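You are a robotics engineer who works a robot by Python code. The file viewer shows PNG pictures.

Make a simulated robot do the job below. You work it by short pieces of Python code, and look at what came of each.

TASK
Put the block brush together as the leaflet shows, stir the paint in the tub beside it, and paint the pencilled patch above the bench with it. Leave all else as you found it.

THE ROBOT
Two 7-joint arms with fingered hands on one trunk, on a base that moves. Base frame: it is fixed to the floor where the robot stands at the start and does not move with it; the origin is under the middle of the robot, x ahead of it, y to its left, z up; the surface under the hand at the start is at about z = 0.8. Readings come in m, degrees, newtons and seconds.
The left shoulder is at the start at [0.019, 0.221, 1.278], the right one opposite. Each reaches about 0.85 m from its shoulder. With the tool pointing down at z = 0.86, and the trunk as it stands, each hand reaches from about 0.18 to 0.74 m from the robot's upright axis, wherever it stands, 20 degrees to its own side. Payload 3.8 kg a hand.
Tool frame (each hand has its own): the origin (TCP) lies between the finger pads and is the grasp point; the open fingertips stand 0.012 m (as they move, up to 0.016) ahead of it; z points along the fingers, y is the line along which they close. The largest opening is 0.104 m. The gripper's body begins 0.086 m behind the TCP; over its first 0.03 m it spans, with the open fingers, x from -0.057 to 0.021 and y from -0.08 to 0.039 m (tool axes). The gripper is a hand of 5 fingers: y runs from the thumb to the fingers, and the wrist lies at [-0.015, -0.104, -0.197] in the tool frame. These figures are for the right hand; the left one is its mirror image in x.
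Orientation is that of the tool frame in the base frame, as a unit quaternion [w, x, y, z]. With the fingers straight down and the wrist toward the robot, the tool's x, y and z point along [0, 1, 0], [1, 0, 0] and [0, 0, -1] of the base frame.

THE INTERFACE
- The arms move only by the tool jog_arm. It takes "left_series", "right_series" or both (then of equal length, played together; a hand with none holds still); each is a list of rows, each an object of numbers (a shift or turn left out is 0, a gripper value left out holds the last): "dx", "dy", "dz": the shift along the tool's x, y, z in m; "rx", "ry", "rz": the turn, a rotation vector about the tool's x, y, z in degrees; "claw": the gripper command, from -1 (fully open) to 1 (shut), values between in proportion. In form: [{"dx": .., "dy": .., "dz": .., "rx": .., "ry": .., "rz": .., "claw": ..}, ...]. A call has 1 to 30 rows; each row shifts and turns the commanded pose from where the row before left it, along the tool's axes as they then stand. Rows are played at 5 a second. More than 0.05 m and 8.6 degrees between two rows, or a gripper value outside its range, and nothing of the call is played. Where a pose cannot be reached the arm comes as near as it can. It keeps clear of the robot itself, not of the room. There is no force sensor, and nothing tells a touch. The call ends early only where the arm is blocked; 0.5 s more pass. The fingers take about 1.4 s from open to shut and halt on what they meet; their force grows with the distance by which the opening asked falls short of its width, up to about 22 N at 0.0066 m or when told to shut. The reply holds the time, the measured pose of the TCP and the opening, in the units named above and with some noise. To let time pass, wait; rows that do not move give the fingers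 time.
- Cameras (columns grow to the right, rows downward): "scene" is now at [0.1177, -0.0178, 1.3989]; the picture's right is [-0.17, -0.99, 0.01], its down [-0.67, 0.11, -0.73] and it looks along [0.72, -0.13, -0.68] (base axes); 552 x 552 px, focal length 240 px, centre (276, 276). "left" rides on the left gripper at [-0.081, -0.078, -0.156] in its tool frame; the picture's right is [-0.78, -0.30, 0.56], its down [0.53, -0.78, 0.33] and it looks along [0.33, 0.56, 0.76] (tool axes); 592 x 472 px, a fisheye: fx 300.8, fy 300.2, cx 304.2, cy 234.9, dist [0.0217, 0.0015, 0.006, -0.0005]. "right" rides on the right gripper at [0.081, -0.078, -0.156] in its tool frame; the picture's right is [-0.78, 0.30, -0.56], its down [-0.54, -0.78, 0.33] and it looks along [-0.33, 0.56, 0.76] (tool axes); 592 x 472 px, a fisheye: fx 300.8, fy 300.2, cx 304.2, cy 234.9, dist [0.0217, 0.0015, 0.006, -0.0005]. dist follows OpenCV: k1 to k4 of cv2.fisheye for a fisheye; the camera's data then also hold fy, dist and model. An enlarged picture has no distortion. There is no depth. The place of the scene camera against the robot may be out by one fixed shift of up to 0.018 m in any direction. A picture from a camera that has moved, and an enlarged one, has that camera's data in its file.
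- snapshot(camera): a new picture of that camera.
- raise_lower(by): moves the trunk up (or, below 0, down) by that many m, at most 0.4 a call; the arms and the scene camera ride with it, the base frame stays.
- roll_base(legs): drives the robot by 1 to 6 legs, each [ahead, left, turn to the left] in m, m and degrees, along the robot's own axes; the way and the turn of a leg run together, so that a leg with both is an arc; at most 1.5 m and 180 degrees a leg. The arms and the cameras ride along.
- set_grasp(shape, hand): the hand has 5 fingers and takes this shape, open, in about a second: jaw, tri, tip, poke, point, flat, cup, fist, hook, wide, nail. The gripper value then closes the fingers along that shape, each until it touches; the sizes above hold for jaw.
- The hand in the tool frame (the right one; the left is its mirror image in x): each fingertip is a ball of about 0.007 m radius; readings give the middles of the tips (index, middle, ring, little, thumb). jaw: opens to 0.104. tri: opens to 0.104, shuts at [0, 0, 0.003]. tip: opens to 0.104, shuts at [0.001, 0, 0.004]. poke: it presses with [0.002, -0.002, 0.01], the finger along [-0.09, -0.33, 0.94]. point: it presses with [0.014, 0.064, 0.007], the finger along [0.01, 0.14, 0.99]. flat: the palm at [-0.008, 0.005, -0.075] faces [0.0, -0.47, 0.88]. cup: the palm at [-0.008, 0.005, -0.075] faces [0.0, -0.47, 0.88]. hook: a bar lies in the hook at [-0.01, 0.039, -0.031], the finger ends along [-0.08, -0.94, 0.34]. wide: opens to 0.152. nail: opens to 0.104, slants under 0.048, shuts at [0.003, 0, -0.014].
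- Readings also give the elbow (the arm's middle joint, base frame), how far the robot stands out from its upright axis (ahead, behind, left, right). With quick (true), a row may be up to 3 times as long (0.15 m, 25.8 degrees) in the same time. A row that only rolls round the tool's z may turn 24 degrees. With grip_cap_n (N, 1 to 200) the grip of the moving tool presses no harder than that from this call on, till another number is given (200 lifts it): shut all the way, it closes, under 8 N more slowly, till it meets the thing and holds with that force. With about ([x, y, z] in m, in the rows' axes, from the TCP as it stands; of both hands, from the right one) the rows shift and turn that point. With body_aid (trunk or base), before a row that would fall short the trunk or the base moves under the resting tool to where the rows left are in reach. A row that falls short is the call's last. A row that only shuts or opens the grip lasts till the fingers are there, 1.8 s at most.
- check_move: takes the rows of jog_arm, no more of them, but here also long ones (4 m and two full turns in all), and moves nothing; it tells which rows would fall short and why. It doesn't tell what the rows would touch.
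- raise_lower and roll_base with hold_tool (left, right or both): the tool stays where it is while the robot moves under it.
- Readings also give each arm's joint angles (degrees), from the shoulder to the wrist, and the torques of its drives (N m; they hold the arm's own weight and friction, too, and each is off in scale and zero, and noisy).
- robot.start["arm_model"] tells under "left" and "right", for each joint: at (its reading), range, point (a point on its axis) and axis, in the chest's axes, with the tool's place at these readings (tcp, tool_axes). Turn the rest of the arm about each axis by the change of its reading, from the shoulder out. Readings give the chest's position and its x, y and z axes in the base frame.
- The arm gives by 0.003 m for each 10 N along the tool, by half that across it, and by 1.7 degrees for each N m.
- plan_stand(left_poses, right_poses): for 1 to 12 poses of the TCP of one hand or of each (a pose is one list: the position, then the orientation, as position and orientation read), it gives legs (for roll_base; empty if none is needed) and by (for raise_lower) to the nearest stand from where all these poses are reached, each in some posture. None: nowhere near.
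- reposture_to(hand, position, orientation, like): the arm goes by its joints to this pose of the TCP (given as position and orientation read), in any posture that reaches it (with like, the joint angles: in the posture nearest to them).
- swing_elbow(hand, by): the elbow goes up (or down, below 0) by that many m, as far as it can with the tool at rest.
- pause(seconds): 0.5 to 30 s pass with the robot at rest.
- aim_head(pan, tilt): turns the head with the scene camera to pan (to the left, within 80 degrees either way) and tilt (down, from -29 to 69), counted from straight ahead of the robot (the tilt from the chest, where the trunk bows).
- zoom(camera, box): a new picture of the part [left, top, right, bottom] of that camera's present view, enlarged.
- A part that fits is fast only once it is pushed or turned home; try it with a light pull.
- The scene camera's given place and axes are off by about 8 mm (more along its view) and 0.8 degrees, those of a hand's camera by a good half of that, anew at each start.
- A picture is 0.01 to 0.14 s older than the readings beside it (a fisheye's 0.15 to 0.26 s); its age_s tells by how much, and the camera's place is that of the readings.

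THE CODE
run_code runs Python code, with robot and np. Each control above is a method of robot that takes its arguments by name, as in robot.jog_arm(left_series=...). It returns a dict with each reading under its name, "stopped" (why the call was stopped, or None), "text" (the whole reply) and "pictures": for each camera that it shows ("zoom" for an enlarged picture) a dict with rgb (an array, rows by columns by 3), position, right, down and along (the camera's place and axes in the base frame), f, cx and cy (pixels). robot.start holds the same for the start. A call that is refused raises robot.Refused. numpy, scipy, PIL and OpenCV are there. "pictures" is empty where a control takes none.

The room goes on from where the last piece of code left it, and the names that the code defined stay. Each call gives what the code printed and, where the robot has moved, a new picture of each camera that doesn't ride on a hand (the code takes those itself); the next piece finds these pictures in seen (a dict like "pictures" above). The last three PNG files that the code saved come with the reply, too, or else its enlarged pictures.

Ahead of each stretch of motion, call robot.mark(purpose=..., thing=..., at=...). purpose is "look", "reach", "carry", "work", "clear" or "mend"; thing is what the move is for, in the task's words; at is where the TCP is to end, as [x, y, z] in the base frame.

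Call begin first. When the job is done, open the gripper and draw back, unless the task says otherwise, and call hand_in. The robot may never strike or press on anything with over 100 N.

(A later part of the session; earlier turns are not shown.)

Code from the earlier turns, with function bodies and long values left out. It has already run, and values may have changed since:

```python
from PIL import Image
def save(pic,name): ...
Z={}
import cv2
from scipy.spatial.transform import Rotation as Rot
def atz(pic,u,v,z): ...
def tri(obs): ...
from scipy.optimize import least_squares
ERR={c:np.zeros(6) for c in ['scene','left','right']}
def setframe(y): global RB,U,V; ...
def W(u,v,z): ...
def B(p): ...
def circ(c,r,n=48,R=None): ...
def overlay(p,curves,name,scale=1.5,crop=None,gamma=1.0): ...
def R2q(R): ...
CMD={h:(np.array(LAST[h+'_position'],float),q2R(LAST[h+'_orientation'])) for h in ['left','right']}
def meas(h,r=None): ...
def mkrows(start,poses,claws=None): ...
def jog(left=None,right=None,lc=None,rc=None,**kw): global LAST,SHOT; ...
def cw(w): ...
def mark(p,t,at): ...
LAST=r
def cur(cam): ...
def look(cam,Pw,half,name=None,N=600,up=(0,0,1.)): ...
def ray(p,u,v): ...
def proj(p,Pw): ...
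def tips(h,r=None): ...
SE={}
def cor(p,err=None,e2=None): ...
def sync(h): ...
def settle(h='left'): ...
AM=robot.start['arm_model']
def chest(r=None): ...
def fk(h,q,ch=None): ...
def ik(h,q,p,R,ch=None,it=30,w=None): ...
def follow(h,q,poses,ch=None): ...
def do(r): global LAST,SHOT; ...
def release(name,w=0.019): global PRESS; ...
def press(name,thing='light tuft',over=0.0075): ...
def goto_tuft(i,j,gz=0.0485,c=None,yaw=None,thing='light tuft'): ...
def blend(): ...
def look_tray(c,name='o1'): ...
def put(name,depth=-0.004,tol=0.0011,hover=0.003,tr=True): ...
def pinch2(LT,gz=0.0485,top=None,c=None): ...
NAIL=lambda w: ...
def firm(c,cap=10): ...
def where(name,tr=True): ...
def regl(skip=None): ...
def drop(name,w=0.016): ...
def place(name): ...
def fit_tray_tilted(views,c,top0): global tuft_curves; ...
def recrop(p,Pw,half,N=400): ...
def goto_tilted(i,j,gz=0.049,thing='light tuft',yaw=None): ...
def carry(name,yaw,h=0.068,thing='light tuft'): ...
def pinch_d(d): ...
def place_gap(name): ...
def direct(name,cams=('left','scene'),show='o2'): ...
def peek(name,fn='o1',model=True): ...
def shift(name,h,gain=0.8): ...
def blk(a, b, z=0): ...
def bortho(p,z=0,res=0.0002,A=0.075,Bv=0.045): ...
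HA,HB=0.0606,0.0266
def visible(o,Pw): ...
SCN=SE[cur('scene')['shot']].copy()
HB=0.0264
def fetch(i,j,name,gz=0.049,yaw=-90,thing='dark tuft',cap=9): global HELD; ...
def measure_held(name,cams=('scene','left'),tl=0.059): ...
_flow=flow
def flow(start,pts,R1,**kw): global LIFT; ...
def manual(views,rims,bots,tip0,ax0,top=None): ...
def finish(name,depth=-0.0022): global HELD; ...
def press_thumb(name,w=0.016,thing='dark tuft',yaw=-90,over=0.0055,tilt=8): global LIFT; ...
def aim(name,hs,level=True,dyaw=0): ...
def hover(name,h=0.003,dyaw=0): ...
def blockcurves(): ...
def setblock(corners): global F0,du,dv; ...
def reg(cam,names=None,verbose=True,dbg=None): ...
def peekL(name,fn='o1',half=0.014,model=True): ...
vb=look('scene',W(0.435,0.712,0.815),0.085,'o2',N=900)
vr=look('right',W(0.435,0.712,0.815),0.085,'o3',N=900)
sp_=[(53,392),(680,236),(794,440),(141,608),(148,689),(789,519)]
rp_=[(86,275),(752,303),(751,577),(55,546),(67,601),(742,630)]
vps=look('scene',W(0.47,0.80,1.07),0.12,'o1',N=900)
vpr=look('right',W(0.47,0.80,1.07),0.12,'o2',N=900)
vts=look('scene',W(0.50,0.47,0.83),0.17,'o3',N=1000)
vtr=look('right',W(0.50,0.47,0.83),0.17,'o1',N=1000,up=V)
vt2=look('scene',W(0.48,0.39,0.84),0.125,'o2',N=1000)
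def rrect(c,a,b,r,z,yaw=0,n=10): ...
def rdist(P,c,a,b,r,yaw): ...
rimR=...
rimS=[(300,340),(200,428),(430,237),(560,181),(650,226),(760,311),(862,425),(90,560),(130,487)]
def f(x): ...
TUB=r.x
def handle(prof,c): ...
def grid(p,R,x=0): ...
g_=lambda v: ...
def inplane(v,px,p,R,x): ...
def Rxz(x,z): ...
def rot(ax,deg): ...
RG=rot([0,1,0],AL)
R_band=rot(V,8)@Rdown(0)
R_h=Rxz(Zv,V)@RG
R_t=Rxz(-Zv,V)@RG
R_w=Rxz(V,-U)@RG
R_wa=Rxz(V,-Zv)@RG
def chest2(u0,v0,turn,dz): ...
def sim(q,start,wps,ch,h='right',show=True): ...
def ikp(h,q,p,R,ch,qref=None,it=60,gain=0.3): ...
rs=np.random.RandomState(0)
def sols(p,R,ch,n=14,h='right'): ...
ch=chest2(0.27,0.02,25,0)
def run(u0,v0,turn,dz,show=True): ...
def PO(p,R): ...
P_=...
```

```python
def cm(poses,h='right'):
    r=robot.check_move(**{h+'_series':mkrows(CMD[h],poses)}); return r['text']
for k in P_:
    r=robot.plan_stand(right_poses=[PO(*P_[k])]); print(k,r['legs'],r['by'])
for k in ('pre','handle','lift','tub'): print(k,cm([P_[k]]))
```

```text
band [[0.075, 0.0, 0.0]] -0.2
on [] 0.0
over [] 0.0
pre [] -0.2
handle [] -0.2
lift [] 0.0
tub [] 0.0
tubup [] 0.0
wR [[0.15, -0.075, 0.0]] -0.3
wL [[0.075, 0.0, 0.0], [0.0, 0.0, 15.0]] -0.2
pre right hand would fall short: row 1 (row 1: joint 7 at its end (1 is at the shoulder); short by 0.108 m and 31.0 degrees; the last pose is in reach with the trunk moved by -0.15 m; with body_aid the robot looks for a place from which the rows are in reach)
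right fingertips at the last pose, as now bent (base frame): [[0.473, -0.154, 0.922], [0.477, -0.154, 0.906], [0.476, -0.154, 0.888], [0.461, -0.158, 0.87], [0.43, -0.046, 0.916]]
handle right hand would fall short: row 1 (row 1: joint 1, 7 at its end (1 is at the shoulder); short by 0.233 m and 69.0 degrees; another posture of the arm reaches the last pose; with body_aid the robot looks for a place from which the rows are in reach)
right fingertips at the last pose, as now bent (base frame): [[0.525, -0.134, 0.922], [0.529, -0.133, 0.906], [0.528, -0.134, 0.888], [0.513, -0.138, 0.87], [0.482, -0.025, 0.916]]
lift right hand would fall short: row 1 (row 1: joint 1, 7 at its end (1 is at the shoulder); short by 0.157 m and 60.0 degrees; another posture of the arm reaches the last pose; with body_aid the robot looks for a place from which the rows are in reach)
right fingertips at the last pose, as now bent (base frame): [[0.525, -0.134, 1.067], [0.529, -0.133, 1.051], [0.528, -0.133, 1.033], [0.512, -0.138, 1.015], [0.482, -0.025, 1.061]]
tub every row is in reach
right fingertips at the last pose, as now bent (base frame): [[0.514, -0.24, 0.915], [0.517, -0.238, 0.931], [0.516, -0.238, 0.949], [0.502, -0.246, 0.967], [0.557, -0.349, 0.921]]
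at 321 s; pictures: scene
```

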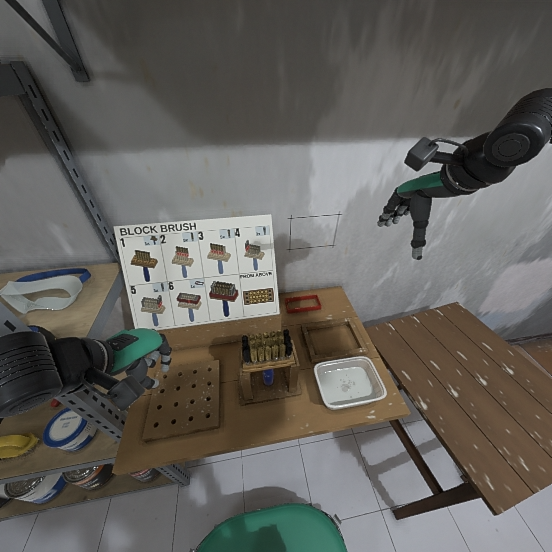

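```python
def segd(a,b,c,d):
    t=np.linspace(0,1,12)[:,None]; P=a+(b-a)*t; e=d-c; s=np.clip((P-c)@e/(e@e),0,1)[:,None]; return np.linalg.norm(P-c-s*e,axis=1).min()
def body(q,ch,h='right'):
    pts=fk(h,q,ch)[2]; cp,cR=ch; lo=cp-cR[:,2]*0.6
    return min(segd(pts[3],pts[5],cp,lo),segd(pts[2],pts[3],cp,lo))
def swivel(p,R,ch,q,h='right',n=14):
    out=[]
    for j2 in np.linspace(-20,130,16):
        qq=np.array(q,float)
        for k in range(40):
            tp,tR,pts,axs=fk(h,qq,ch); U_,_,Vt=np.linalg.svd(tR); tR=U_@Vt
            e=np.r_[p-tp,0.3*Rot.from_matrix(R@tR.T).as_rotvec(),0.3*np.radians(j2-qq[1])]
            if np.linalg.norm(e)<1e-4: break
            J=np.vstack([np.cross(axs,tp-pts).T,0.3*axs.T,0.3*np.eye(7)[1]]); dq=np.degrees(J.T@np.linalg.solve(J@J.T+1e-5*np.eye(7),e)); qq+=dq*min(1,15/np.abs(dq).max())
        if np.linalg.norm(e)<1e-3:
            q=qq; out.append(qq.copy())
    return out
def marg(q,h='right'): rng=np.array(AM[h]['range']); return np.minimum(q-rng[:,0],rng[:,1]-q).min()
def chest3(u0,v0,turn,z):
    Rz=Rot.from_euler('z',21.69+turn,degrees=True).as_matrix(); d=1.359-z
    return W(u0,v0,0)+Rz@np.array([-0.029+0.125*d,0,z]),Rz@Rot.from_euler('y',22*d,degrees=True).as_matrix()
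for a in [(0.2,0,0,1.359),(0.2,0,0,1.159),(0.2,0,20,1.279),(0.25,0,25,1.2)]:
    ch=chest3(*a); print(a)
    for k in ('pre','handle'):
        for q in swivel(*P_[k],ch,[-8,-9,-30,76,70,97,23]):
            if marg(q)>-12: print('  ',k,q.round(0),'margin %.0f body %.3f'%(marg(q),body(q,ch)),B(fk('right',q,ch)[2][3]).round(2))
```

```text
(0.2, 0, 0, 1.359)
   pre [ -8. -20. -21.  49.  46.  83.  46.] margin 3 body 0.105 [0.31 0.   1.09]
   pre [ -1. -10. -43.  49.  71.  92.  40.] margin 13 body 0.139 [0.35 0.03 1.07]
   handle [  5. -20. -22.  37.  54.  84.  47.] margin 3 body 0.144 [0.31 0.06 1.09]
   handle [ 14. -10. -57.  37.  92.  95.  43.] margin 13 body 0.187 [0.35 0.09 1.09]
(0.2, 0, 0, 1.159)
   pre [-31. -20. -34. 106.  44.  64.  16.] margin 3 body 0.058 [ 0.31 -0.1   0.92]
   pre [-23. -10. -41. 106.  57.  72.   9.] margin 13 body 0.092 [ 0.35 -0.07  0.89]
   pre [-13.  -0. -49. 106.  69.  84.   3.] margin 23 body 0.128 [ 0.4  -0.03  0.87]
   pre [  2.  10. -62. 106.  83.  99.  -1.] margin 16 body 0.169 [0.45 0.04 0.86]
   handle [-19. -20. -31. 100.  52.  63.  11.] margin 3 body 0.085 [ 0.31 -0.05  0.9 ]
   handle [-11. -10. -39. 100.  65.  72.   5.] margin 13 body 0.126 [ 0.35 -0.02  0.88]
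   handle [ -2.  -0. -48. 100.  78.  84.   1.] margin 23 body 0.171 [0.4  0.02 0.86]
   handle [ 13.  10. -62. 100.  93. 100.   0.] margin 15 body 0.218 [0.45 0.09 0.87]
(0.2, 0, 20, 1.279)
   pre [-26. -20. -15.  88.  49.  78.  33.] margin 3 body 0.092 [ 0.33 -0.04  1.02]
   pre [-23. -10. -24.  88.  61.  86.  27.] margin 13 body 0.121 [ 0.37 -0.01  1.01]
   pre [-17.  -0. -34.  88.  73.  96.  23.] margin 19 body 0.151 [0.41 0.02 0.99]
   pre [ -8.  10. -47.  88.  86. 107.  21.] margin 8 body 0.181 [0.44 0.08 0.99]
   pre [  8.  20. -70.  88. 107. 124.  23.] margin -9 body 0.211 [0.46 0.16 1.  ]
   handle [-17. -20. -10.  83.  51.  75.  31.] margin 3 body 0.110 [0.32 0.   1.01]
   handle [-15. -10. -20.  83.  64.  82.  26.] margin 13 body 0.146 [0.36 0.02 1.  ]
   handle [-10.  -0. -31.  83.  76.  92.  22.] margin 23 body 0.183 [0.4  0.06 0.99]
   handle [ -2.  10. -44.  83.  90. 103.  21.] margin 12 body 0.218 [0.43 0.11 0.99]
   handle [ 13.  20. -66.  83. 111. 118.  24.] margin -3 body 0.255 [0.45 0.18 1.  ]
(0.25, 0, 25, 1.2)
   pre [-27. -20. -25. 101.  51.  83.  18.] margin 3 body 0.081 [ 0.39 -0.03  0.95]
   pre [-22. -10. -31. 101.  61.  91.  12.] margin 13 body 0.113 [0.42 0.   0.93]
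   pre [-15.  -0. -40. 101.  71. 102.   8.] margin 13 body 0.148 [0.45 0.05 0.91]
   pre [ -5.  10. -51. 101.  82. 114.   5.] margin 1 body 0.183 [0.47 0.11 0.91]
   handle [-19. -20. -19.  98.  55.  79.  16.] margin 3 body 0.101 [0.37 0.01 0.94]
   handle [-14. -10. -26.  98.  65.  87.  11.] margin 13 body 0.141 [0.41 0.04 0.92]
   handle [ -8.  -0. -35.  98.  75.  97.   7.] margin 18 body 0.180 [0.44 0.08 0.91]
   handle [  0.  10. -46.  98.  87. 109.   5.] margin 6 body 0.220 [0.46 0.14 0.91]
   handle [ 14.  20. -63.  98. 102. 124.   7.] margin -9 body 0.258 [0.48 0.21 0.92]
at 321 s; pictures: none, as the robot has not moved
```

```python
def best(k,ch,seed):
    c=[(min(marg(q),(body(q,ch)-0.11)*400),q) for q in swivel(*P_[k],ch,seed)]
    if not c: return None
    s,q=max(c,key=lambda x:x[0]); return '%s m%.0f b%.3f'%(q.round(0).astype(int).tolist(),marg(q),body(q,ch))
seeds={'band':[21,42,-19,71,32,-48,34],'over':[10,30,-25,130,10,-99,67],'pre':[-8,-9,-30,76,70,97,23],'handle':[-8,-9,-30,76,70,97,23],'lift':[-8,-9,-30,76,70,97,23],'tub':[-53,-1,28,113,131,-43,156],'tubup':[-53,-1,28,113,131,-43,156],'wR':[22,64,0,58,110,-87,97]}
for a in [(0.19,0.02,28,1.359),(0.19,0.0,25,1.279),(0.22,0.0,30,1.32),(0.30,0.02,25,1.359),(0.32,0.03,15,1.32)]:
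    ch=chest3(*a); print(a)
    for k in seeds: print('   ',k,best(k,ch,seeds[k]))
```

```text
(0.19, 0.02, 28, 1.359)
    band [24, 50, -39, 50, 57, -25, 24] m48 b0.295
    over [-2, 80, -25, 145, 24, -77, 97] m-1 b0.310
    pre [-15, 0, -32, 69, 80, 104, 39] m11 b0.157
    handle [-9, 0, -28, 66, 81, 99, 38] m16 b0.188
    lift [-23, 0, -24, 104, 73, 90, 13] m23 b0.170
    tub [-46, -10, 44, 101, 124, -62, 159] m13 b0.207
    tubup [-55, -10, 44, 116, 126, -56, 167] m5 b0.208
    wR None
(0.19, 0.0, 25, 1.279)
    band [21, 40, -5, 62, 39, -47, 13] m60 b0.284
    over [18, 80, -24, 147, 42, -84, 88] m-3 b0.310
    pre [-21, 0, -29, 91, 72, 96, 24] m19 b0.154
    handle [-15, 0, -25, 88, 75, 91, 23] m23 b0.184
    lift [-20, 0, -27, 117, 73, 85, -1] m23 b0.174
    tub [-57, 0, 39, 118, 132, -49, 166] m6 b0.224
    tubup [-64, 0, 44, 130, 133, -45, 175] m-3 b0.224
    wR None
(0.22, 0.0, 30, 1.32)
    band [16, 40, -5, 58, 38, -40, 17] m56 b0.283
    over [-58, 100, 40, 145, 38, -74, 108] m-1 b0.312
    pre [-14, 0, -32, 77, 79, 105, 30] m10 b0.163
    handle [-8, 0, -28, 74, 81, 99, 29] m16 b0.192
    lift [-18, 0, -26, 108, 74, 92, 5] m23 b0.177
    tub [-52, -10, 40, 112, 126, -53, 162] m10 b0.208
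    tubup [-60, -10, 42, 126, 127, -48, 170] m2 b0.209
    wR [40, 70, -37, 29, 131, -89, 77] m26 b0.309
(0.3, 0.02, 25, 1.359)
    band [28, 30, -24, 48, 28, -35, 30] m46 b0.275
    over [37, 50, -60, 132, 20, -94, 93] m12 b0.297
    pre [1, -20, -26, 40, 70, 106, 44] m3 b0.128
    handle [9, -20, -20, 32, 70, 102, 45] m3 b0.158
    lift [-6, -10, -34, 84, 71, 98, 11] m13 b0.144
    tub [-50, -10, 24, 110, 123, -44, 153] m13 b0.207
    tubup [-58, -10, 24, 126, 118, -40, 163] m8 b0.208
    wR [27, 60, -18, 50, 116, -78, 89] m37 b0.303
(0.32, 0.03, 15, 1.32)
    band [47, 30, -60, 49, 38, -35, 46] m47 b0.281
    over [5, -10, -28, 126, -26, -99, 32] m13 b0.180
    pre [1, -20, -42, 46, 74, 107, 35] m3 b0.114
    handle [10, -20, -42, 38, 80, 105, 36] m3 b0.150
    lift [2, -10, -49, 82, 76, 102, 4] m13 b0.148
    tub [-52, 10, 7, 119, 133, -27, 150] m14 b0.238
    tubup [-60, 20, 8, 134, 140, -16, 150] m6 b0.253
    wR [44, 50, -27, 53, 107, -81, 97] m34 b0.299
at 321 s; pictures: none, as the robot has not moved
```

```python
LM={'patch':[W(0.3875,0.7915,1.1324),W(0.5452,0.7915,1.1324),W(0.5452,0.7915,1.0142),W(0.3875,0.7915,1.0142)],
    'frame':[W(0.5631,0.5971,0.8263),W(0.5631,0.4915,0.8263),W(0.4117,0.4915,0.8263),W(0.4117,0.5971,0.8263)]}
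BANDC=W(0.4282,0.7090,0.8086)
S0={k:cur(k) for k in ('scene','left','right')}
mark('look','band',meas('right')[0])
r=do(robot.aim_head(pan=-38,tilt=39)); print(r['head pan, tilt'])
```

```text
[-38.0, 39.0]
at 323 s; pictures: scene
```

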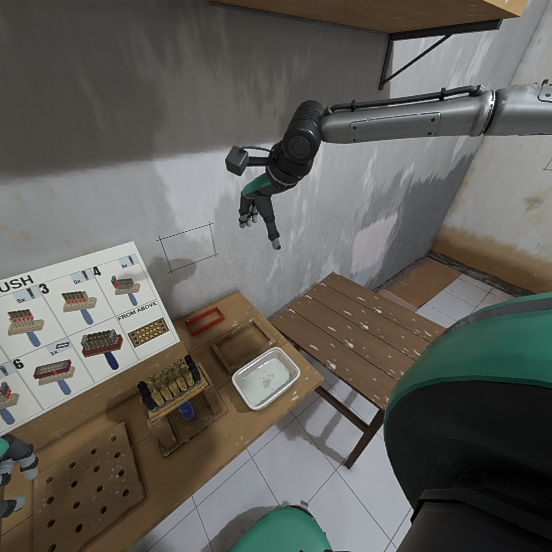

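```python
s=cur('scene'); q=cor(s)
def atv(q,px,v):
    o,d=ray(q,*px); return o+d*(v-o@V)/(d@V)
for px in [(380,90),(388,35),(215,1)]: print(B(atv(q,px,0.7915)).round(3))
zs=atv(q,(388,35),0.7915)[2]; print('shelf front',B(atz(q,520,17,zs)).round(3)); print('leg',B(atz(q,348,467,0)).round(3))
HS=np.array([[0.006,0.059,0.003,0.009],[-0.028,0.06,0,0.009],[-0.043,0.057,-0.019,0.009],[0,-0.06,0.002,0.01],[0.007,0.043,-0.034,0.01],[-0.045,0.04,-0.045,0.01],[0.003,-0.043,-0.051,0.012],[0.005,0.025,-0.078,0.018],[-0.04,0.02,-0.08,0.018],[0.005,-0.028,-0.092,0.018],[-0.04,-0.02,-0.105,0.02],[-0.015,-0.05,-0.13,0.043],[-0.015,-0.071,-0.16,0.043],[-0.015,-0.104,-0.197,0.048],[0.085,-0.085,-0.165,0.024],[0.05,-0.085,-0.165,0.012]])
def boxd(P,lo,hi): q=np.maximum(lo-P,P-hi); return np.linalg.norm(np.maximum(q,0),axis=1)+np.minimum(q.max(1),0)
BOX={'bench':([-0.11,0.293,0.77],[0.613,0.79,0.8086]),'wall':([-2,0.7915,0],[3,1.2,3]),'lbox':([-0.11,0.5865,0.8],[0.3224,0.79,0.916]),'standL':([0.189,0.40,0.8],[0.2104,0.472,0.953]),'standR':([0.3112,0.40,0.8],[0.332,0.472,0.953]),'tub':([0.385,0.325,0.8],[0.555,0.447,0.862]),'frame':([0.396,0.476,0.8],[0.579,0.613,0.827]),'head':([0.196,0.4066,0.945],[0.3222,0.4646,1.028]),'shelf':([-0.2,0.55,1.6],[1.3,0.79,1.9])}
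def obst(P,r,skip=()):
    Pb=P@RB; out={k:(boxd(Pb,np.array(lo),np.array(hi))-r).min() for k,(lo,hi) in BOX.items() if k not in skip}
    a=np.array([0.594,0.915]); e=np.array([0.146,0.261]); t=np.clip(((Pb[:,1:]-a)@e)/(e@e),0,1); d=np.linalg.norm(Pb[:,1:]-a-t[:,None]*e,axis=1)
    out['board']=(np.hypot(d,np.maximum(Pb[:,0]-0.3175,0))-r).min(); return out
def clear(qs,ch,skip=(),extra=None,h='right',hs=None):
    m={}; hs=HS if hs is None else hs
    for q in qs:
        tp,tR,pts,_=fk(h,q,ch); S_=hs if extra is None else np.vstack([hs,extra])
        P=np.vstack([tp+S_[:,:3]@tR.T,np.linspace(pts[3],pts[5],6)]); r=np.r_[S_[:,3],[0.06,0.05,0.04,0.04,0.04,0.045]]
        for k,v in obst(P,r,skip).items(): m[k]=min(m.get(k,9),v)
    return {k:round(float(v),3) for k,v in m.items() if v<0.08}
ch=chest3(0.30,0.02,25,1.359); q0=np.array(LAST['right_joint angles'])
pre=W(0.432,0.695,0.93); q1,e=ikp('right',[28,30,-24,48,28,-35,30],pre,R_band,ch,qref=[28,35,-28,48,28,-35,30]); print(q1.round(0),e)
qs=[q0+(q1-q0)*t for t in np.linspace(0,1,21)]
print(np.array([B(fk('right',q,ch)[0]) for q in qs[::2]]).round(3)); print(clear(qs,ch))
print(LAST['robot x, y, heading'],B(np.r_[LAST['robot x, y, heading'][:2],0]))
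```

```text
[1.338 0.791 1.47 ]
[1.314 0.792 1.623]
[0.651 0.792 1.629]
shelf front [1.297 0.414 1.623]
leg [0.771 0.135 0.   ]
[ 22.  43. -22.  76.  31. -52.  40.] 1.8419853801789796e-16
[[0.396 0.589 1.246]
 [0.439 0.625 1.244]
 [0.481 0.653 1.23 ]
 [0.517 0.674 1.206]
 [0.544 0.688 1.172]
 [0.558 0.698 1.132]
 [0.56  0.703 1.087]
 [0.547 0.705 1.042]
 [0.52  0.704 0.999]
 [0.481 0.701 0.961]
 [0.432 0.695 0.93 ]]
{'wall': 0.018, 'board': 0.071}
[0.0755, -0.1837, 21.5] [0.1986 0.0023 0.    ]
at 323 s; pictures: none, as the robot has not moved
```

```python
def leg_to(u,v,turn):
    x,y,hd=LAST['robot x, y, heading']; d=Rot.from_euler('z',-hd,degrees=True).apply(W(u,v,0)-[x,y,0])[:2]; t=21.69+turn-hd; th=np.radians(t)+1e-9
    M=np.array([[np.sin(th)/th,-(1-np.cos(th))/th],[(1-np.cos(th))/th,np.sin(th)/th]]); a=np.linalg.solve(M,d)
    return [float(a[0]),float(a[1]),float(t)]
lg=leg_to(0.30,0.02,25); print(lg)
ql=np.array(LAST['left_joint angles'])
for t in np.linspace(0,1,8): ql,e=ik('left',ql,*CMD['left'],chest3(0.2+0.1*t,0.02*t,25*t,1.359))
print(ql.round(0),e,B(fk('left',ql,chest3(0.3,0.02,25,1.359))[2][3]))
mark('reach','band',W(0.396,0.589,1.245))
r=do(robot.roll_base(legs=[lg],hold_tool='left')); sync('left'); sync('right')
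print(r['text'][:1500]); print('base',B(np.r_[r['robot x, y, heading'][:2],0]),r['robot x, y, heading'][2]-21.69,'L',B(CMD['left'][0]),'R',B(CMD['right'][0]))
```

```text
[-0.004495354155979591, -0.1036790060659555, 25.189999999999998]
[ 44.  50. -56. 117.  58. -62.   8.] 1.783210918784822e-06 [-0.1579 -0.0091  1.2205]
time_s: 326.7
left_position: [0.3624, 0.0895, 1.0597]
left_orientation: [-0.001, 0.729, 0.685, 0.0]
left_gripper_width: 0.0134
left_shape: tip
left_fingertips: [[-0.0011, 0.0145, 0.0043], [0.0092, -0.004, -0.0471], [0.0257, -0.007, -0.0549], [0.0358, -0.0076, -0.0616], [0.0006, -0.0163, 0.0038]]
left_joint angles: [43.6, 49.5, -55.8, 117.3, 58.3, -62.2, 7.1]
left_joint torques: [13.6, 1.83, 8.71, 3.76, 0.04, 0.77, -0.26]
left_elbow: [-0.0647, 0.1423, 1.2182]
right_position: [0.6944, -0.1519, 1.2441]
right_orientation: [0.0, 0.368, 0.93, -0.001]
right_gripper_width: 0.1036
right_shape: jaw
right_fingertips: [[0.0051, 0.0575, 0.0024], [-0.0109, 0.0592, 0.0044], [-0.0277, 0.0593, 0.0001], [-0.0428, 0.0571, -0.0183], [-0.0003, -0.0591, 0.0017]]
right_joint angles: [-16.4, 114.7, 19.6, 113.9, 89.5, -51.1, 39.5]
right_joint torques: [11.25, 9.0, 8.24, -3.03, -0.38, 0.54, 0.14]
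right_elbow: [0.5344, -0.5508, 1.4756]
trunk travel left (down, up): [-0.429, 0.027]
robot x, y, heading: [0.1314, -0.2727, 46.7]
stands out: [0.552, 0.321, 0.503, 0.56]
chest position: [0.1093, -0.2949, 1.3588]
chest axes: [[0.6862, 0.7274, -0.003], [-0.7274, 0.6862, 0.0001], [0.0021, 0.0021, 1.0]]
head pan, tilt: [-38.0, 39.0]
base [0.302  0.0213 0.    ] 25.01 L [0.0508 0.3698 1.0597] R [0.3978 0.5891 1.2441]
at 327 s; pictures: scene
```

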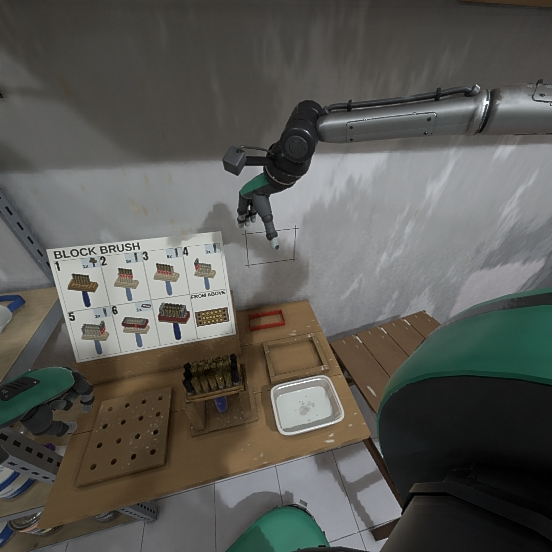

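```python
def bandcurves(c,R=None,a=0.063,b=0.029,h=0.0213,col=(0,255,255),inner=None):
    R=RB if R is None else R; sq=np.array([[-1,-1],[1,-1],[1,1],[-1,1],[-1,-1]])
    cs=[(c+np.c_[sq*[a,b],np.full(5,z)]@R.T,col) for z in (0,h)]
    if inner: cs.append((c+np.c_[sq*[a-inner,b-inner],np.full(5,h)]@R.T,col))
    return cs
def lmcurves(): return [(np.array(v+v[:1]),(255,0,0)) for v in LM.values()]+bandcurves(BANDC)+[blockcurves()[0]]
SE[cur('scene')['shot']]=SCN.copy()
ims=[]
for cam in ('scene','right'):
    row=[]
    for P,hf in ((W(0.466,0.7915,1.073),0.11),(BANDC,0.08),(blk(0,0),0.08)):
        try:
            v=look(cam,P,hf,N=520); Z[cam+str(len(row))]=v; row.append(overlay(v,lmcurves(),None,scale=1))
        except Exception as ex: print(ex); row.append(np.zeros((520,520,3),np.uint8))
    Image.fromarray(np.concatenate(row,1)).save('o1.png' if cam=='scene' else 'o2.png')
v=look('left',blk(0,0),0.08,N=700); overlay(v,blockcurves(),'o3',scale=1)
```

```text
at 327 s; pictures: o1.png, o2.png, o3.png
```

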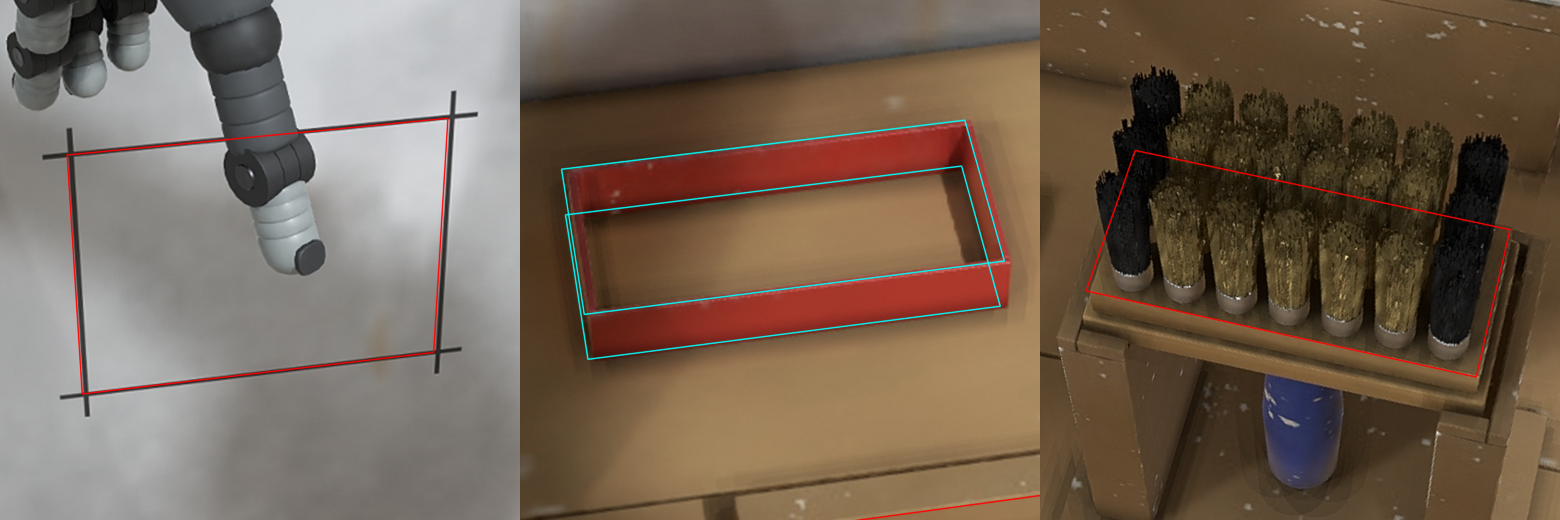

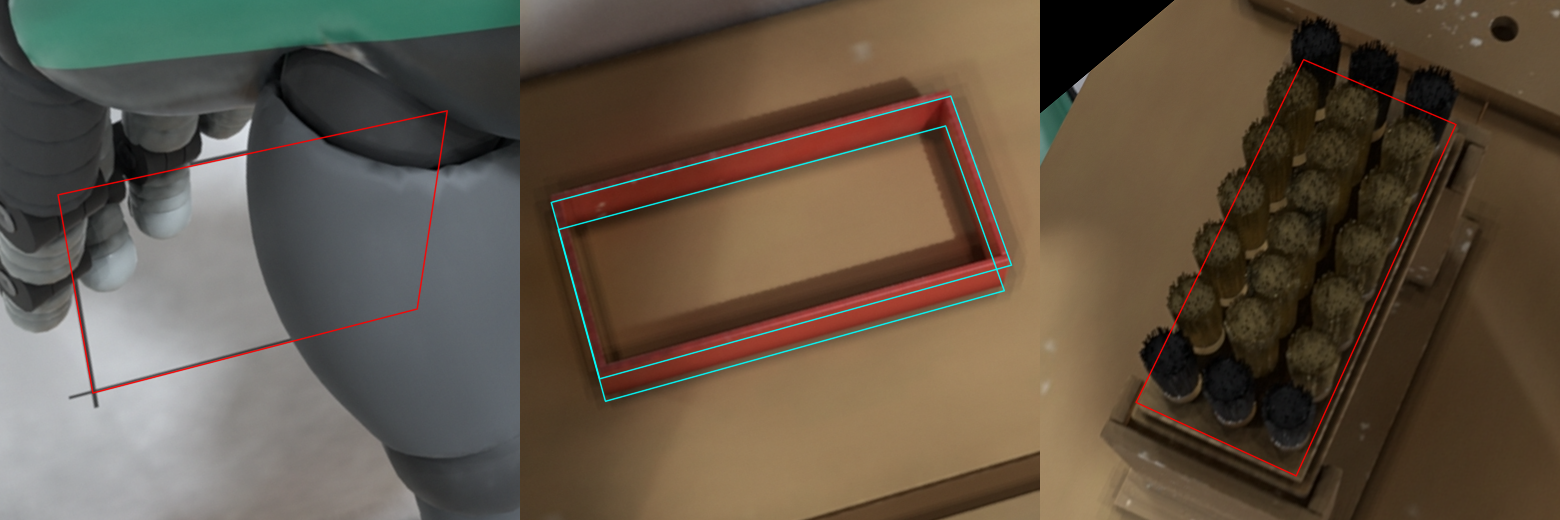

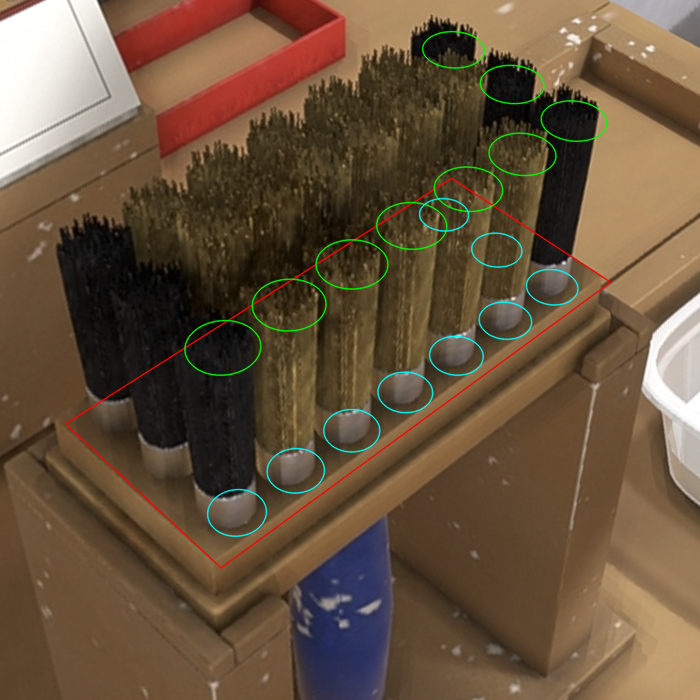

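```python
ch=chest(); q0=np.array(LAST['right_joint angles'])
pre=W(0.432,0.668,0.93); q1,e=ikp('right',[28,30,-24,48,28,-35,30],pre,R_band,ch,qref=[24,36,-26,70,25,-55,38]); print(q1.round(0),e)
qs=[q0+(q1-q0)*t for t in np.linspace(0,1,21)]; c=clear(qs,ch); print(c)
assert min(c.values())>0.03
GB=BANDC+W(-0.004,0,0.0179)
mark('reach','band',GB)
r=do(robot.reposture_to(hand='right',position=pre.tolist(),orientation=[float(x) for x in R2q(R_band)],like=q1.tolist())); CMD['right']=(pre,R_band)
settle('right')
SE[cur('scene')['shot']]=SCN.copy()
v=look('right',BANDC+[0,0,0.012],0.085,N=1000); overlay(v,bandcurves(BANDC),'o1',scale=1); save(v,'o2.png'); vbr=v
```

```text
[ 15.  44. -18.  84.  28. -54.  43.] 1.8916651181489202e-16
{'wall': 0.038}
settled [0.4316 0.6683 0.9291] err [-0.4429  0.3223 -0.9   ] [ 0.03 -0.08  0.04] w 0.1036 tips [0.0051, 0.0575, 0.0024] [-0.0003, -0.0591, 0.0017] q [14.9, 43.2, -17.8, 84.1, 27.5, -53.9, 42.3]
at 330 s; pictures: scene, o1.png, o2.png
```

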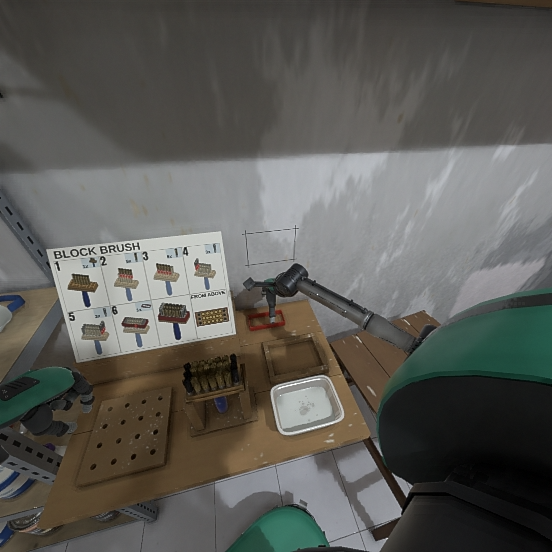

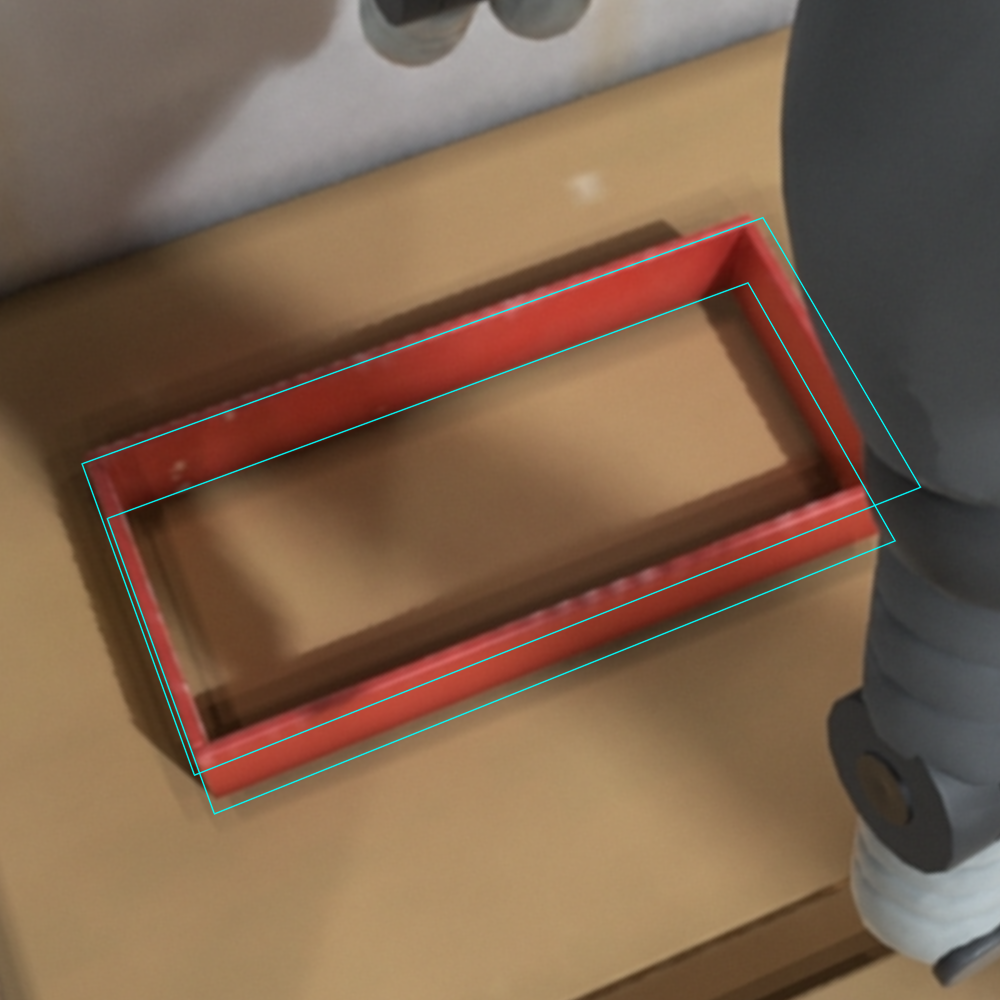

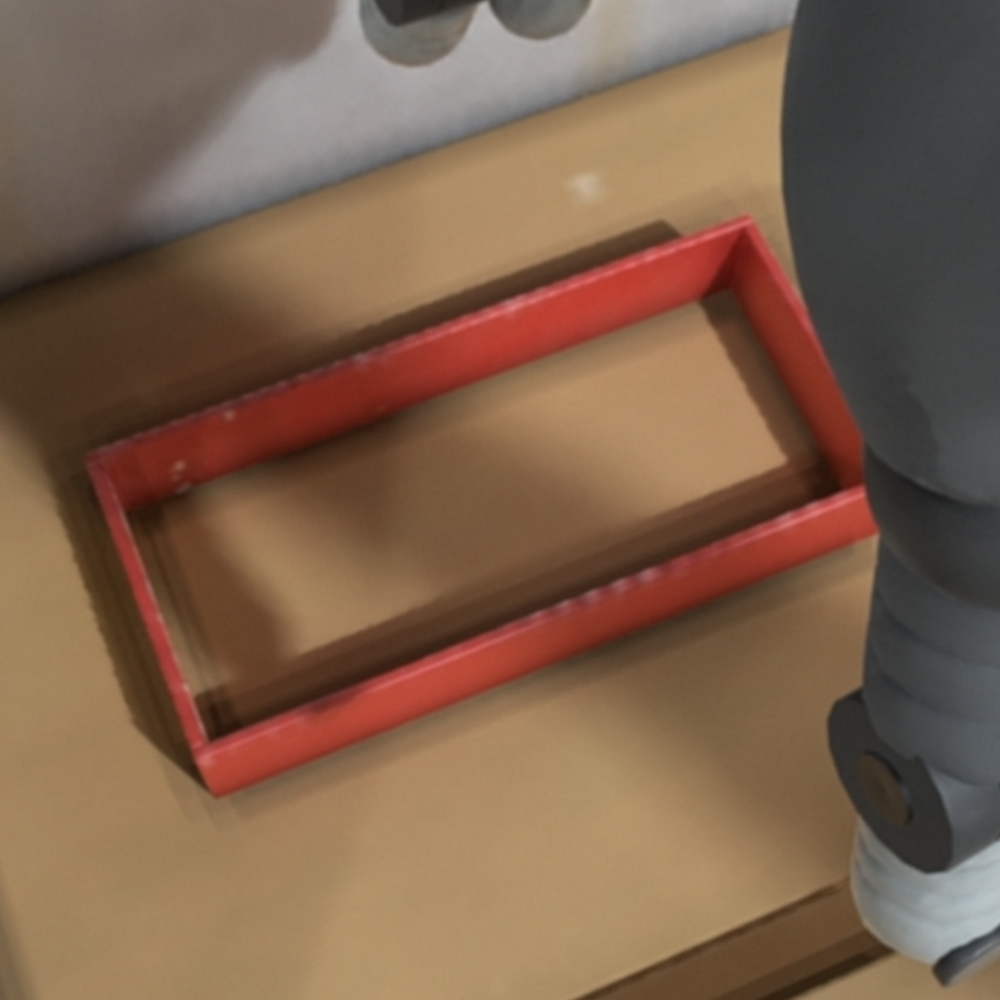

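```python
p,R=meas('right'); ft=np.array(LAST['right_fingertips'])
vt_=look('right',p+R@ft[4],0.018,N=500); vi_=look('right',p+R@ft[0],0.018,N=500); 
def ballc(v,c,r=0.007):
    a=c-cor(v)['position']; a/=np.linalg.norm(a); e1=np.cross(a,[0,0,1.]); e1/=np.linalg.norm(e1); return circ(c,r,R=np.stack([e1,np.cross(a,e1),a],1))
Image.fromarray(np.concatenate([overlay(v,[ballc(v,p+R@ft[k]),(p+R@ft[k])[None]],None,scale=1,gamma=0.7) for v,k in ((vt_,4),(vi_,0))],1)).save('o1.png')
vs_=look('scene',p+R@ft[4],0.018,N=500); vs2=look('scene',p+R@[0,0,-0.03],0.07,N=500)
Image.fromarray(np.concatenate([overlay(v,[ballc(v,p+R@ft[k]) for k in range(5)],None,scale=1,gamma=0.7) for v in (vs_,vs2)],1)).save('o2.png')
Image.fromarray(np.concatenate([cv2.resize(Z[k]['rgb'],None,fx=1.5,fy=1.5,interpolation=cv2.INTER_CUBIC) for k in ('right1','right2')],1)).save('o3.png')
```

```text
at 330 s; pictures: o1.png, o2.png, o3.png
```

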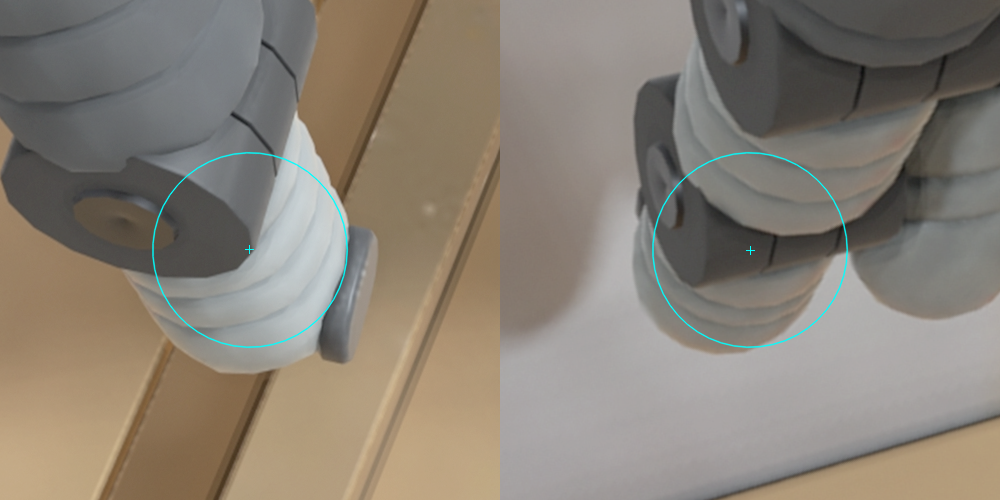

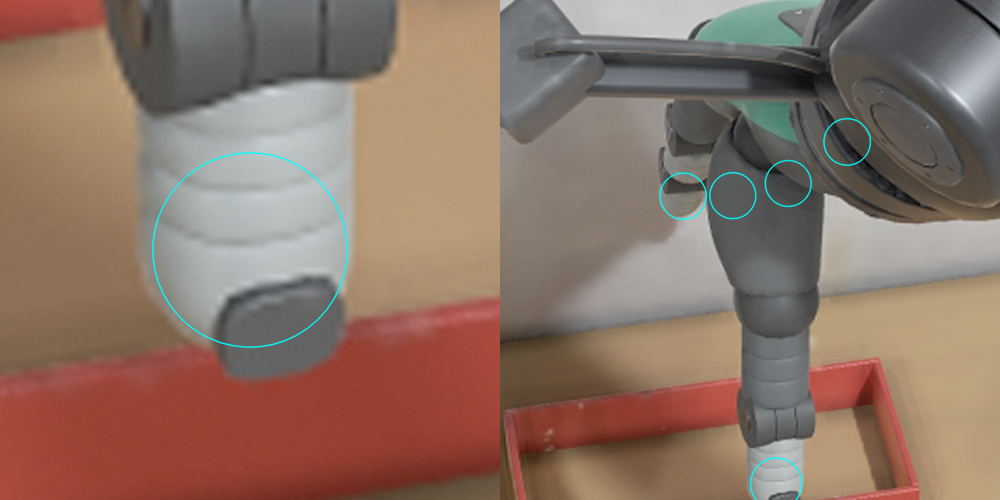

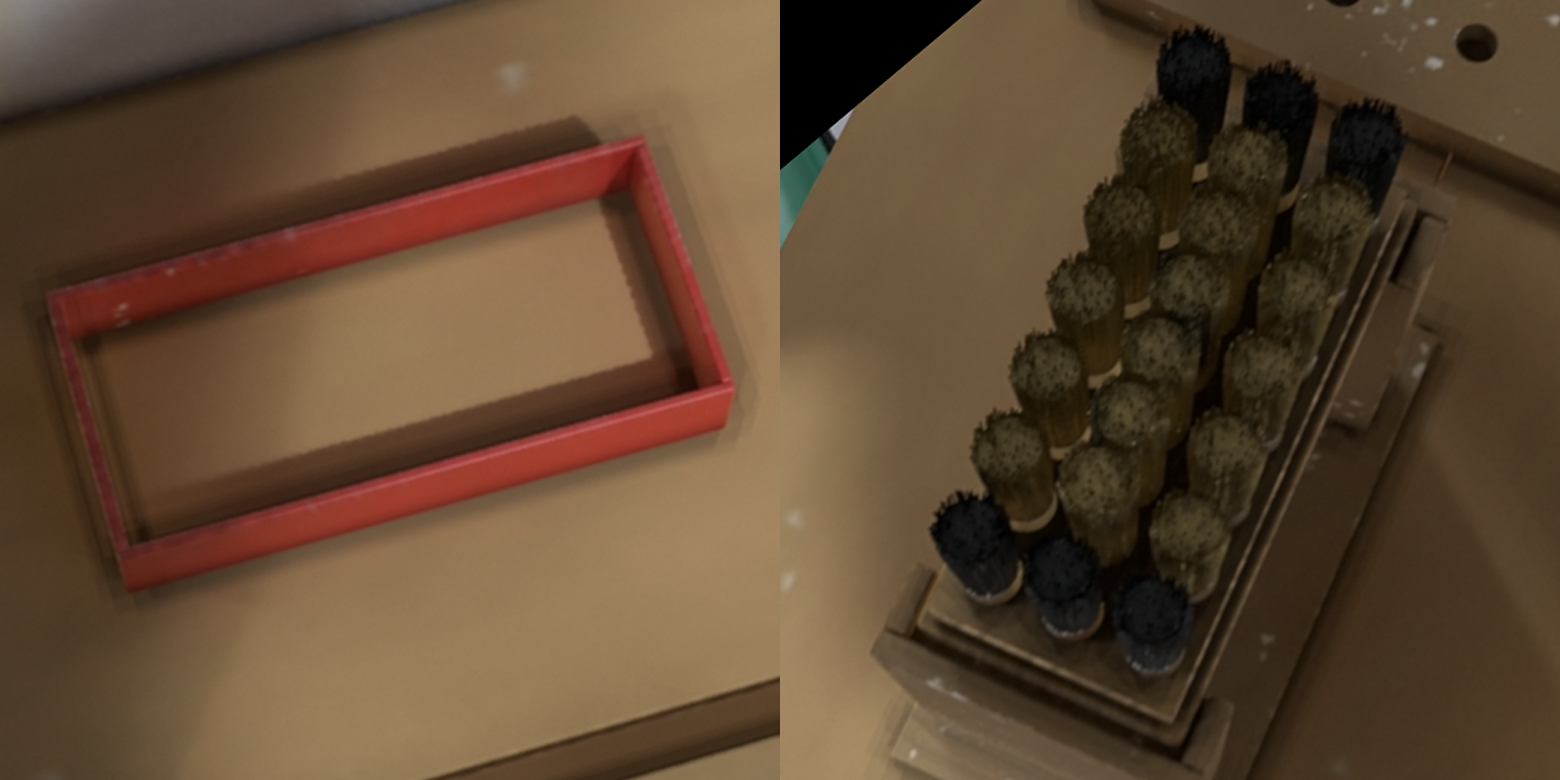

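```python
def bc(x,k):  # x: u,v,z,a,b,h,yaw
    sa,sb,t={'BL':(-1,1,1),'BR':(1,1,1),'FR':(1,-1,1),'FL':(-1,-1,1),'fl':(-1,-1,0),'fr':(1,-1,0)}[k]
    return W(x[0],x[1],x[2])+RB@Rot.from_euler('z',x[6]).apply([sa*x[3],sb*x[4],t*x[5]])
ks=['BL','BR','FR','FL','fl','fr']; h15=lambda l:[((a+.5)/1.5-.5,(b+.5)/1.5-.5) for a,b in l]
OB=[(vb,dict(zip(ks,sp_))),(vr,dict(zip(ks,rp_))),(vbr,dict(BL=(86,457),BR=(750,214),FL=(198,755),fl=(216,797))),
    (Z['right1'],dict(zip(ks,h15([(47,295),(643,136),(734,386),(117,552),(127,591),(725,426)])))),
    (Z['scene1'],dict(zip(ks,[(46,170),(449,122),(490,262),(68,315),(71,357),(486,306)])))]
shots=sorted({v['shot'] for v,_ in OB}); print(shots)
def res(x):
    er=x[:6]*1e-3; bx=x[6:13]*1e-3; pt=x[13:18]*1e-3; se={s:x[18+6*i:24+6*i]*1e-3 for i,s in enumerate(shots)}; out=[]
    def add(v,P,px,sig=0.3,useshot=True):
        e=(er if v['cam']=='right' else ERR['scene']+SCN)+(se[v['shot']] if useshot else 0); q=cor(v,e); D=np.linalg.norm(P-q['position'])
        out.extend((proj(q,P)[0]-px)*D/v['f']*1e3/sig)
    for v,d in OB:
        for k,px in d.items(): add(v,bc(bx,k),px,0.3 if v is not Z['scene1'] else 0.6)
    Pp=[W(pt[0],pt[4],pt[3]),W(pt[1],pt[4],pt[3]),W(pt[1],pt[4],pt[2]),W(pt[0],pt[4],pt[2])]
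    for P,a_,b_ in zip(Pp,[(146,303),(731,208),(713,590),(168,701)],[(111,283),(759,264),(717,613),(156,634)]): add(vps,P,a_); add(vpr,P,b_)
    for P,px in zip([blk(HA,-HB),blk(HA,HB)],h15([(148,609),(395,721)])): add(Z['right2'],P,px,0.7)
    add(vt_,p+R@ft[4],(250,275),0.7,False); add(vi_,p+R@ft[0],(232,255),0.7,False)
    for s in shots: out.extend(se[s]*1e3/np.array([.8,.8,.8,1.2,1.2,1.2]))
    out.extend(x[:6]/np.array([4,4,8,7,7,7.]))
    return np.array(out)
x0=np.r_[ERR['right']*1e3,428.2,709,808.6,63,29,21.3,0,387.5,545.2,1014.2,1132.4,791.5,np.zeros(6*len(shots))]
r=least_squares(res,x0); print('ERR',r.x[:6].round(2),'band',r.x[6:13].round(2),'patch',r.x[13:18].round(1),'rms',np.sqrt(np.mean(r.fun**2)))
cov=np.linalg.inv(r.jac.T@r.jac); print('sd',np.sqrt(np.diag(cov))[:18].round(1)); print(r.x[18:].reshape(-1,6).round(1))
```

```text
['right283', 'right285', 'right287', 'scene283', 'scene285']
ERR [ 3.85  3.64 -4.14 -3.97  5.81 -0.94] band [430.32 712.63 802.53  63.56  28.98  22.12  -2.91] patch [ 389.3  549.  1009.6 1129.7  796.6] rms 0.6959634499212483
sd [0.6 0.6 0.8 2.1 2.  1.4 0.6 0.9 1.7 0.2 0.1 0.3 1.6 0.6 0.8 1.6 1.2 1.4]
[[-0.1 -0.   1.1 -0.2  0.3 -0.1]
 [-0.8  0.  -0.6  0.6 -0.7 -0.5]
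 [-0.2  0.3 -1.2 -0.6  0.   0.8]
 [ 0.2  0.3 -0.8 -0.1  0.5  1.1]
 [-0.   0.1 -0.  -0.2 -0.  -0. ]]
at 330 s; pictures: none, as the robot has not moved
```

```python
ERR['right']=r.x[:6]*1e-3
for i,s_ in enumerate(shots): SE[s_]=r.x[18+6*i:24+6*i]*1e-3+(SCN if s_.startswith('scene') else 0)
BX=r.x[6:13]*1e-3; PT=r.x[13:18]*1e-3; BANDC=W(*BX[:3]); ZBENCH=BX[2]; VW=PT[4]
LM['patch']=[W(PT[0],VW,PT[3]),W(PT[1],VW,PT[3]),W(PT[1],VW,PT[2]),W(PT[0],VW,PT[2])]
for a_,b_ in zip([(437,460),(566,637),(615,559)],[(446,660),(411,840),(484,817)]):
    P,e=tri([(cor(vt2),*a_),(cor(vtr),*b_)]); print('spot',B(P).round(4),np.round(e,4))
fr=[tri([(cor(vts),*a_),(cor(vtr),*b_)])[0] for a_,b_ in zip([(423,197),(604,374),(250,601),(79,397)],[(674,146),(679,440),(241,437),(245,136)])]; LM['frame']=fr; print([B(x).round(4) for x in fr])
def f(x):
    P=[atz(cor(vtr),*p,x[5]) for p in rimR]+[atz(cor(vt2),*p,x[5]) for p in rimS]
    return rdist(P,x[:2],x[2],x[3],x[4],x[6])*1e3
TUB=least_squares(f,TUB).x; print('tub',TUB.round(4))
GB=BANDC+W(-0.004,0,0.0190)
ps=_flow(CMD['right'],[GB+[0,0,0.05],GB],R_band,rad=0.03,v1=0.01)
qs=follow('right',LAST['right_joint angles'],ps); print(qs[-1][0].round(0),max(e for q,e in qs),clear([q for q,e in qs],chest()))
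mark('reach','band',GB)
jog(right=ps,rc=[cw(0.074)]+[None]*(len(ps)-1)); settle('right')
print(LAST['right_fingertips'])
p,R=meas('right'); SE[cur('scene')['shot']]=SCN.copy()
v=look('right',BANDC+[0,0,0.015],0.08,N=900); ft=np.array(LAST['right_fingertips'])
overlay(v,bandcurves(BANDC,a=BX[3],b=BX[4],h=BX[5])+[ballc(v,p+R@f_) for f_ in ft],'o1',scale=1)
print([(B(x-BANDC)*1e3).round(1) for x in tips('right')])
```

```text
spot [0.4836 0.416  0.8218] [0.0002 0.0002]
spot [0.4719 0.3559 0.8225] [0.0001 0.0001]
spot [0.4964 0.3633 0.8226] [0.0001 0.0001]
[array([0.5657, 0.5993, 0.8217]), array([0.5655, 0.4922, 0.8229]), array([0.4131, 0.4925, 0.8213]), array([0.4131, 0.5988, 0.8228])]
tub [0.4713 0.386  0.0855 0.0614 0.0245 0.8589 0.0091]
[ 31.  29. -25.  44.  29. -33.  29.] 6.420260259069987e-05 {'bench': 0.0, 'wall': 0.01, 'lbox': 0.067, 'frame': 0.03, 'board': 0.025}
right at [0.4267 0.7131 0.8201] err mm [ 0.3393  0.4767 -1.4317] deg [ 0.12 -0.02 -0.13] w 0.0745 t 331.4
settled [0.4269 0.7133 0.8201] err [ 0.5431  0.7185 -1.4317] [ 0.12 -0.02 -0.13] w 0.0745 tips [0.0063, 0.0434, 0.0041] [-0.0002, -0.0456, 0.0035] q [29.9, 29.0, -24.0, 45.2, 28.1, -33.4, 29.0]
[[0.0063, 0.0434, 0.0041], [-0.0105, 0.0448, 0.0036], [-0.0266, 0.0451, -0.0007], [-0.0422, 0.045, -0.0134], [-0.0002, -0.0456, 0.0035]]
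[array([-10.2,  44.1,  14.5]), array([ 6.5, 45.5, 12.6]), array([23.1, 45.8, 14.7]), array([40.3, 45.6, 25.1]), array([ -3.8, -44.9,  14. ])]
at 332 s; pictures: scene, o1.png
```

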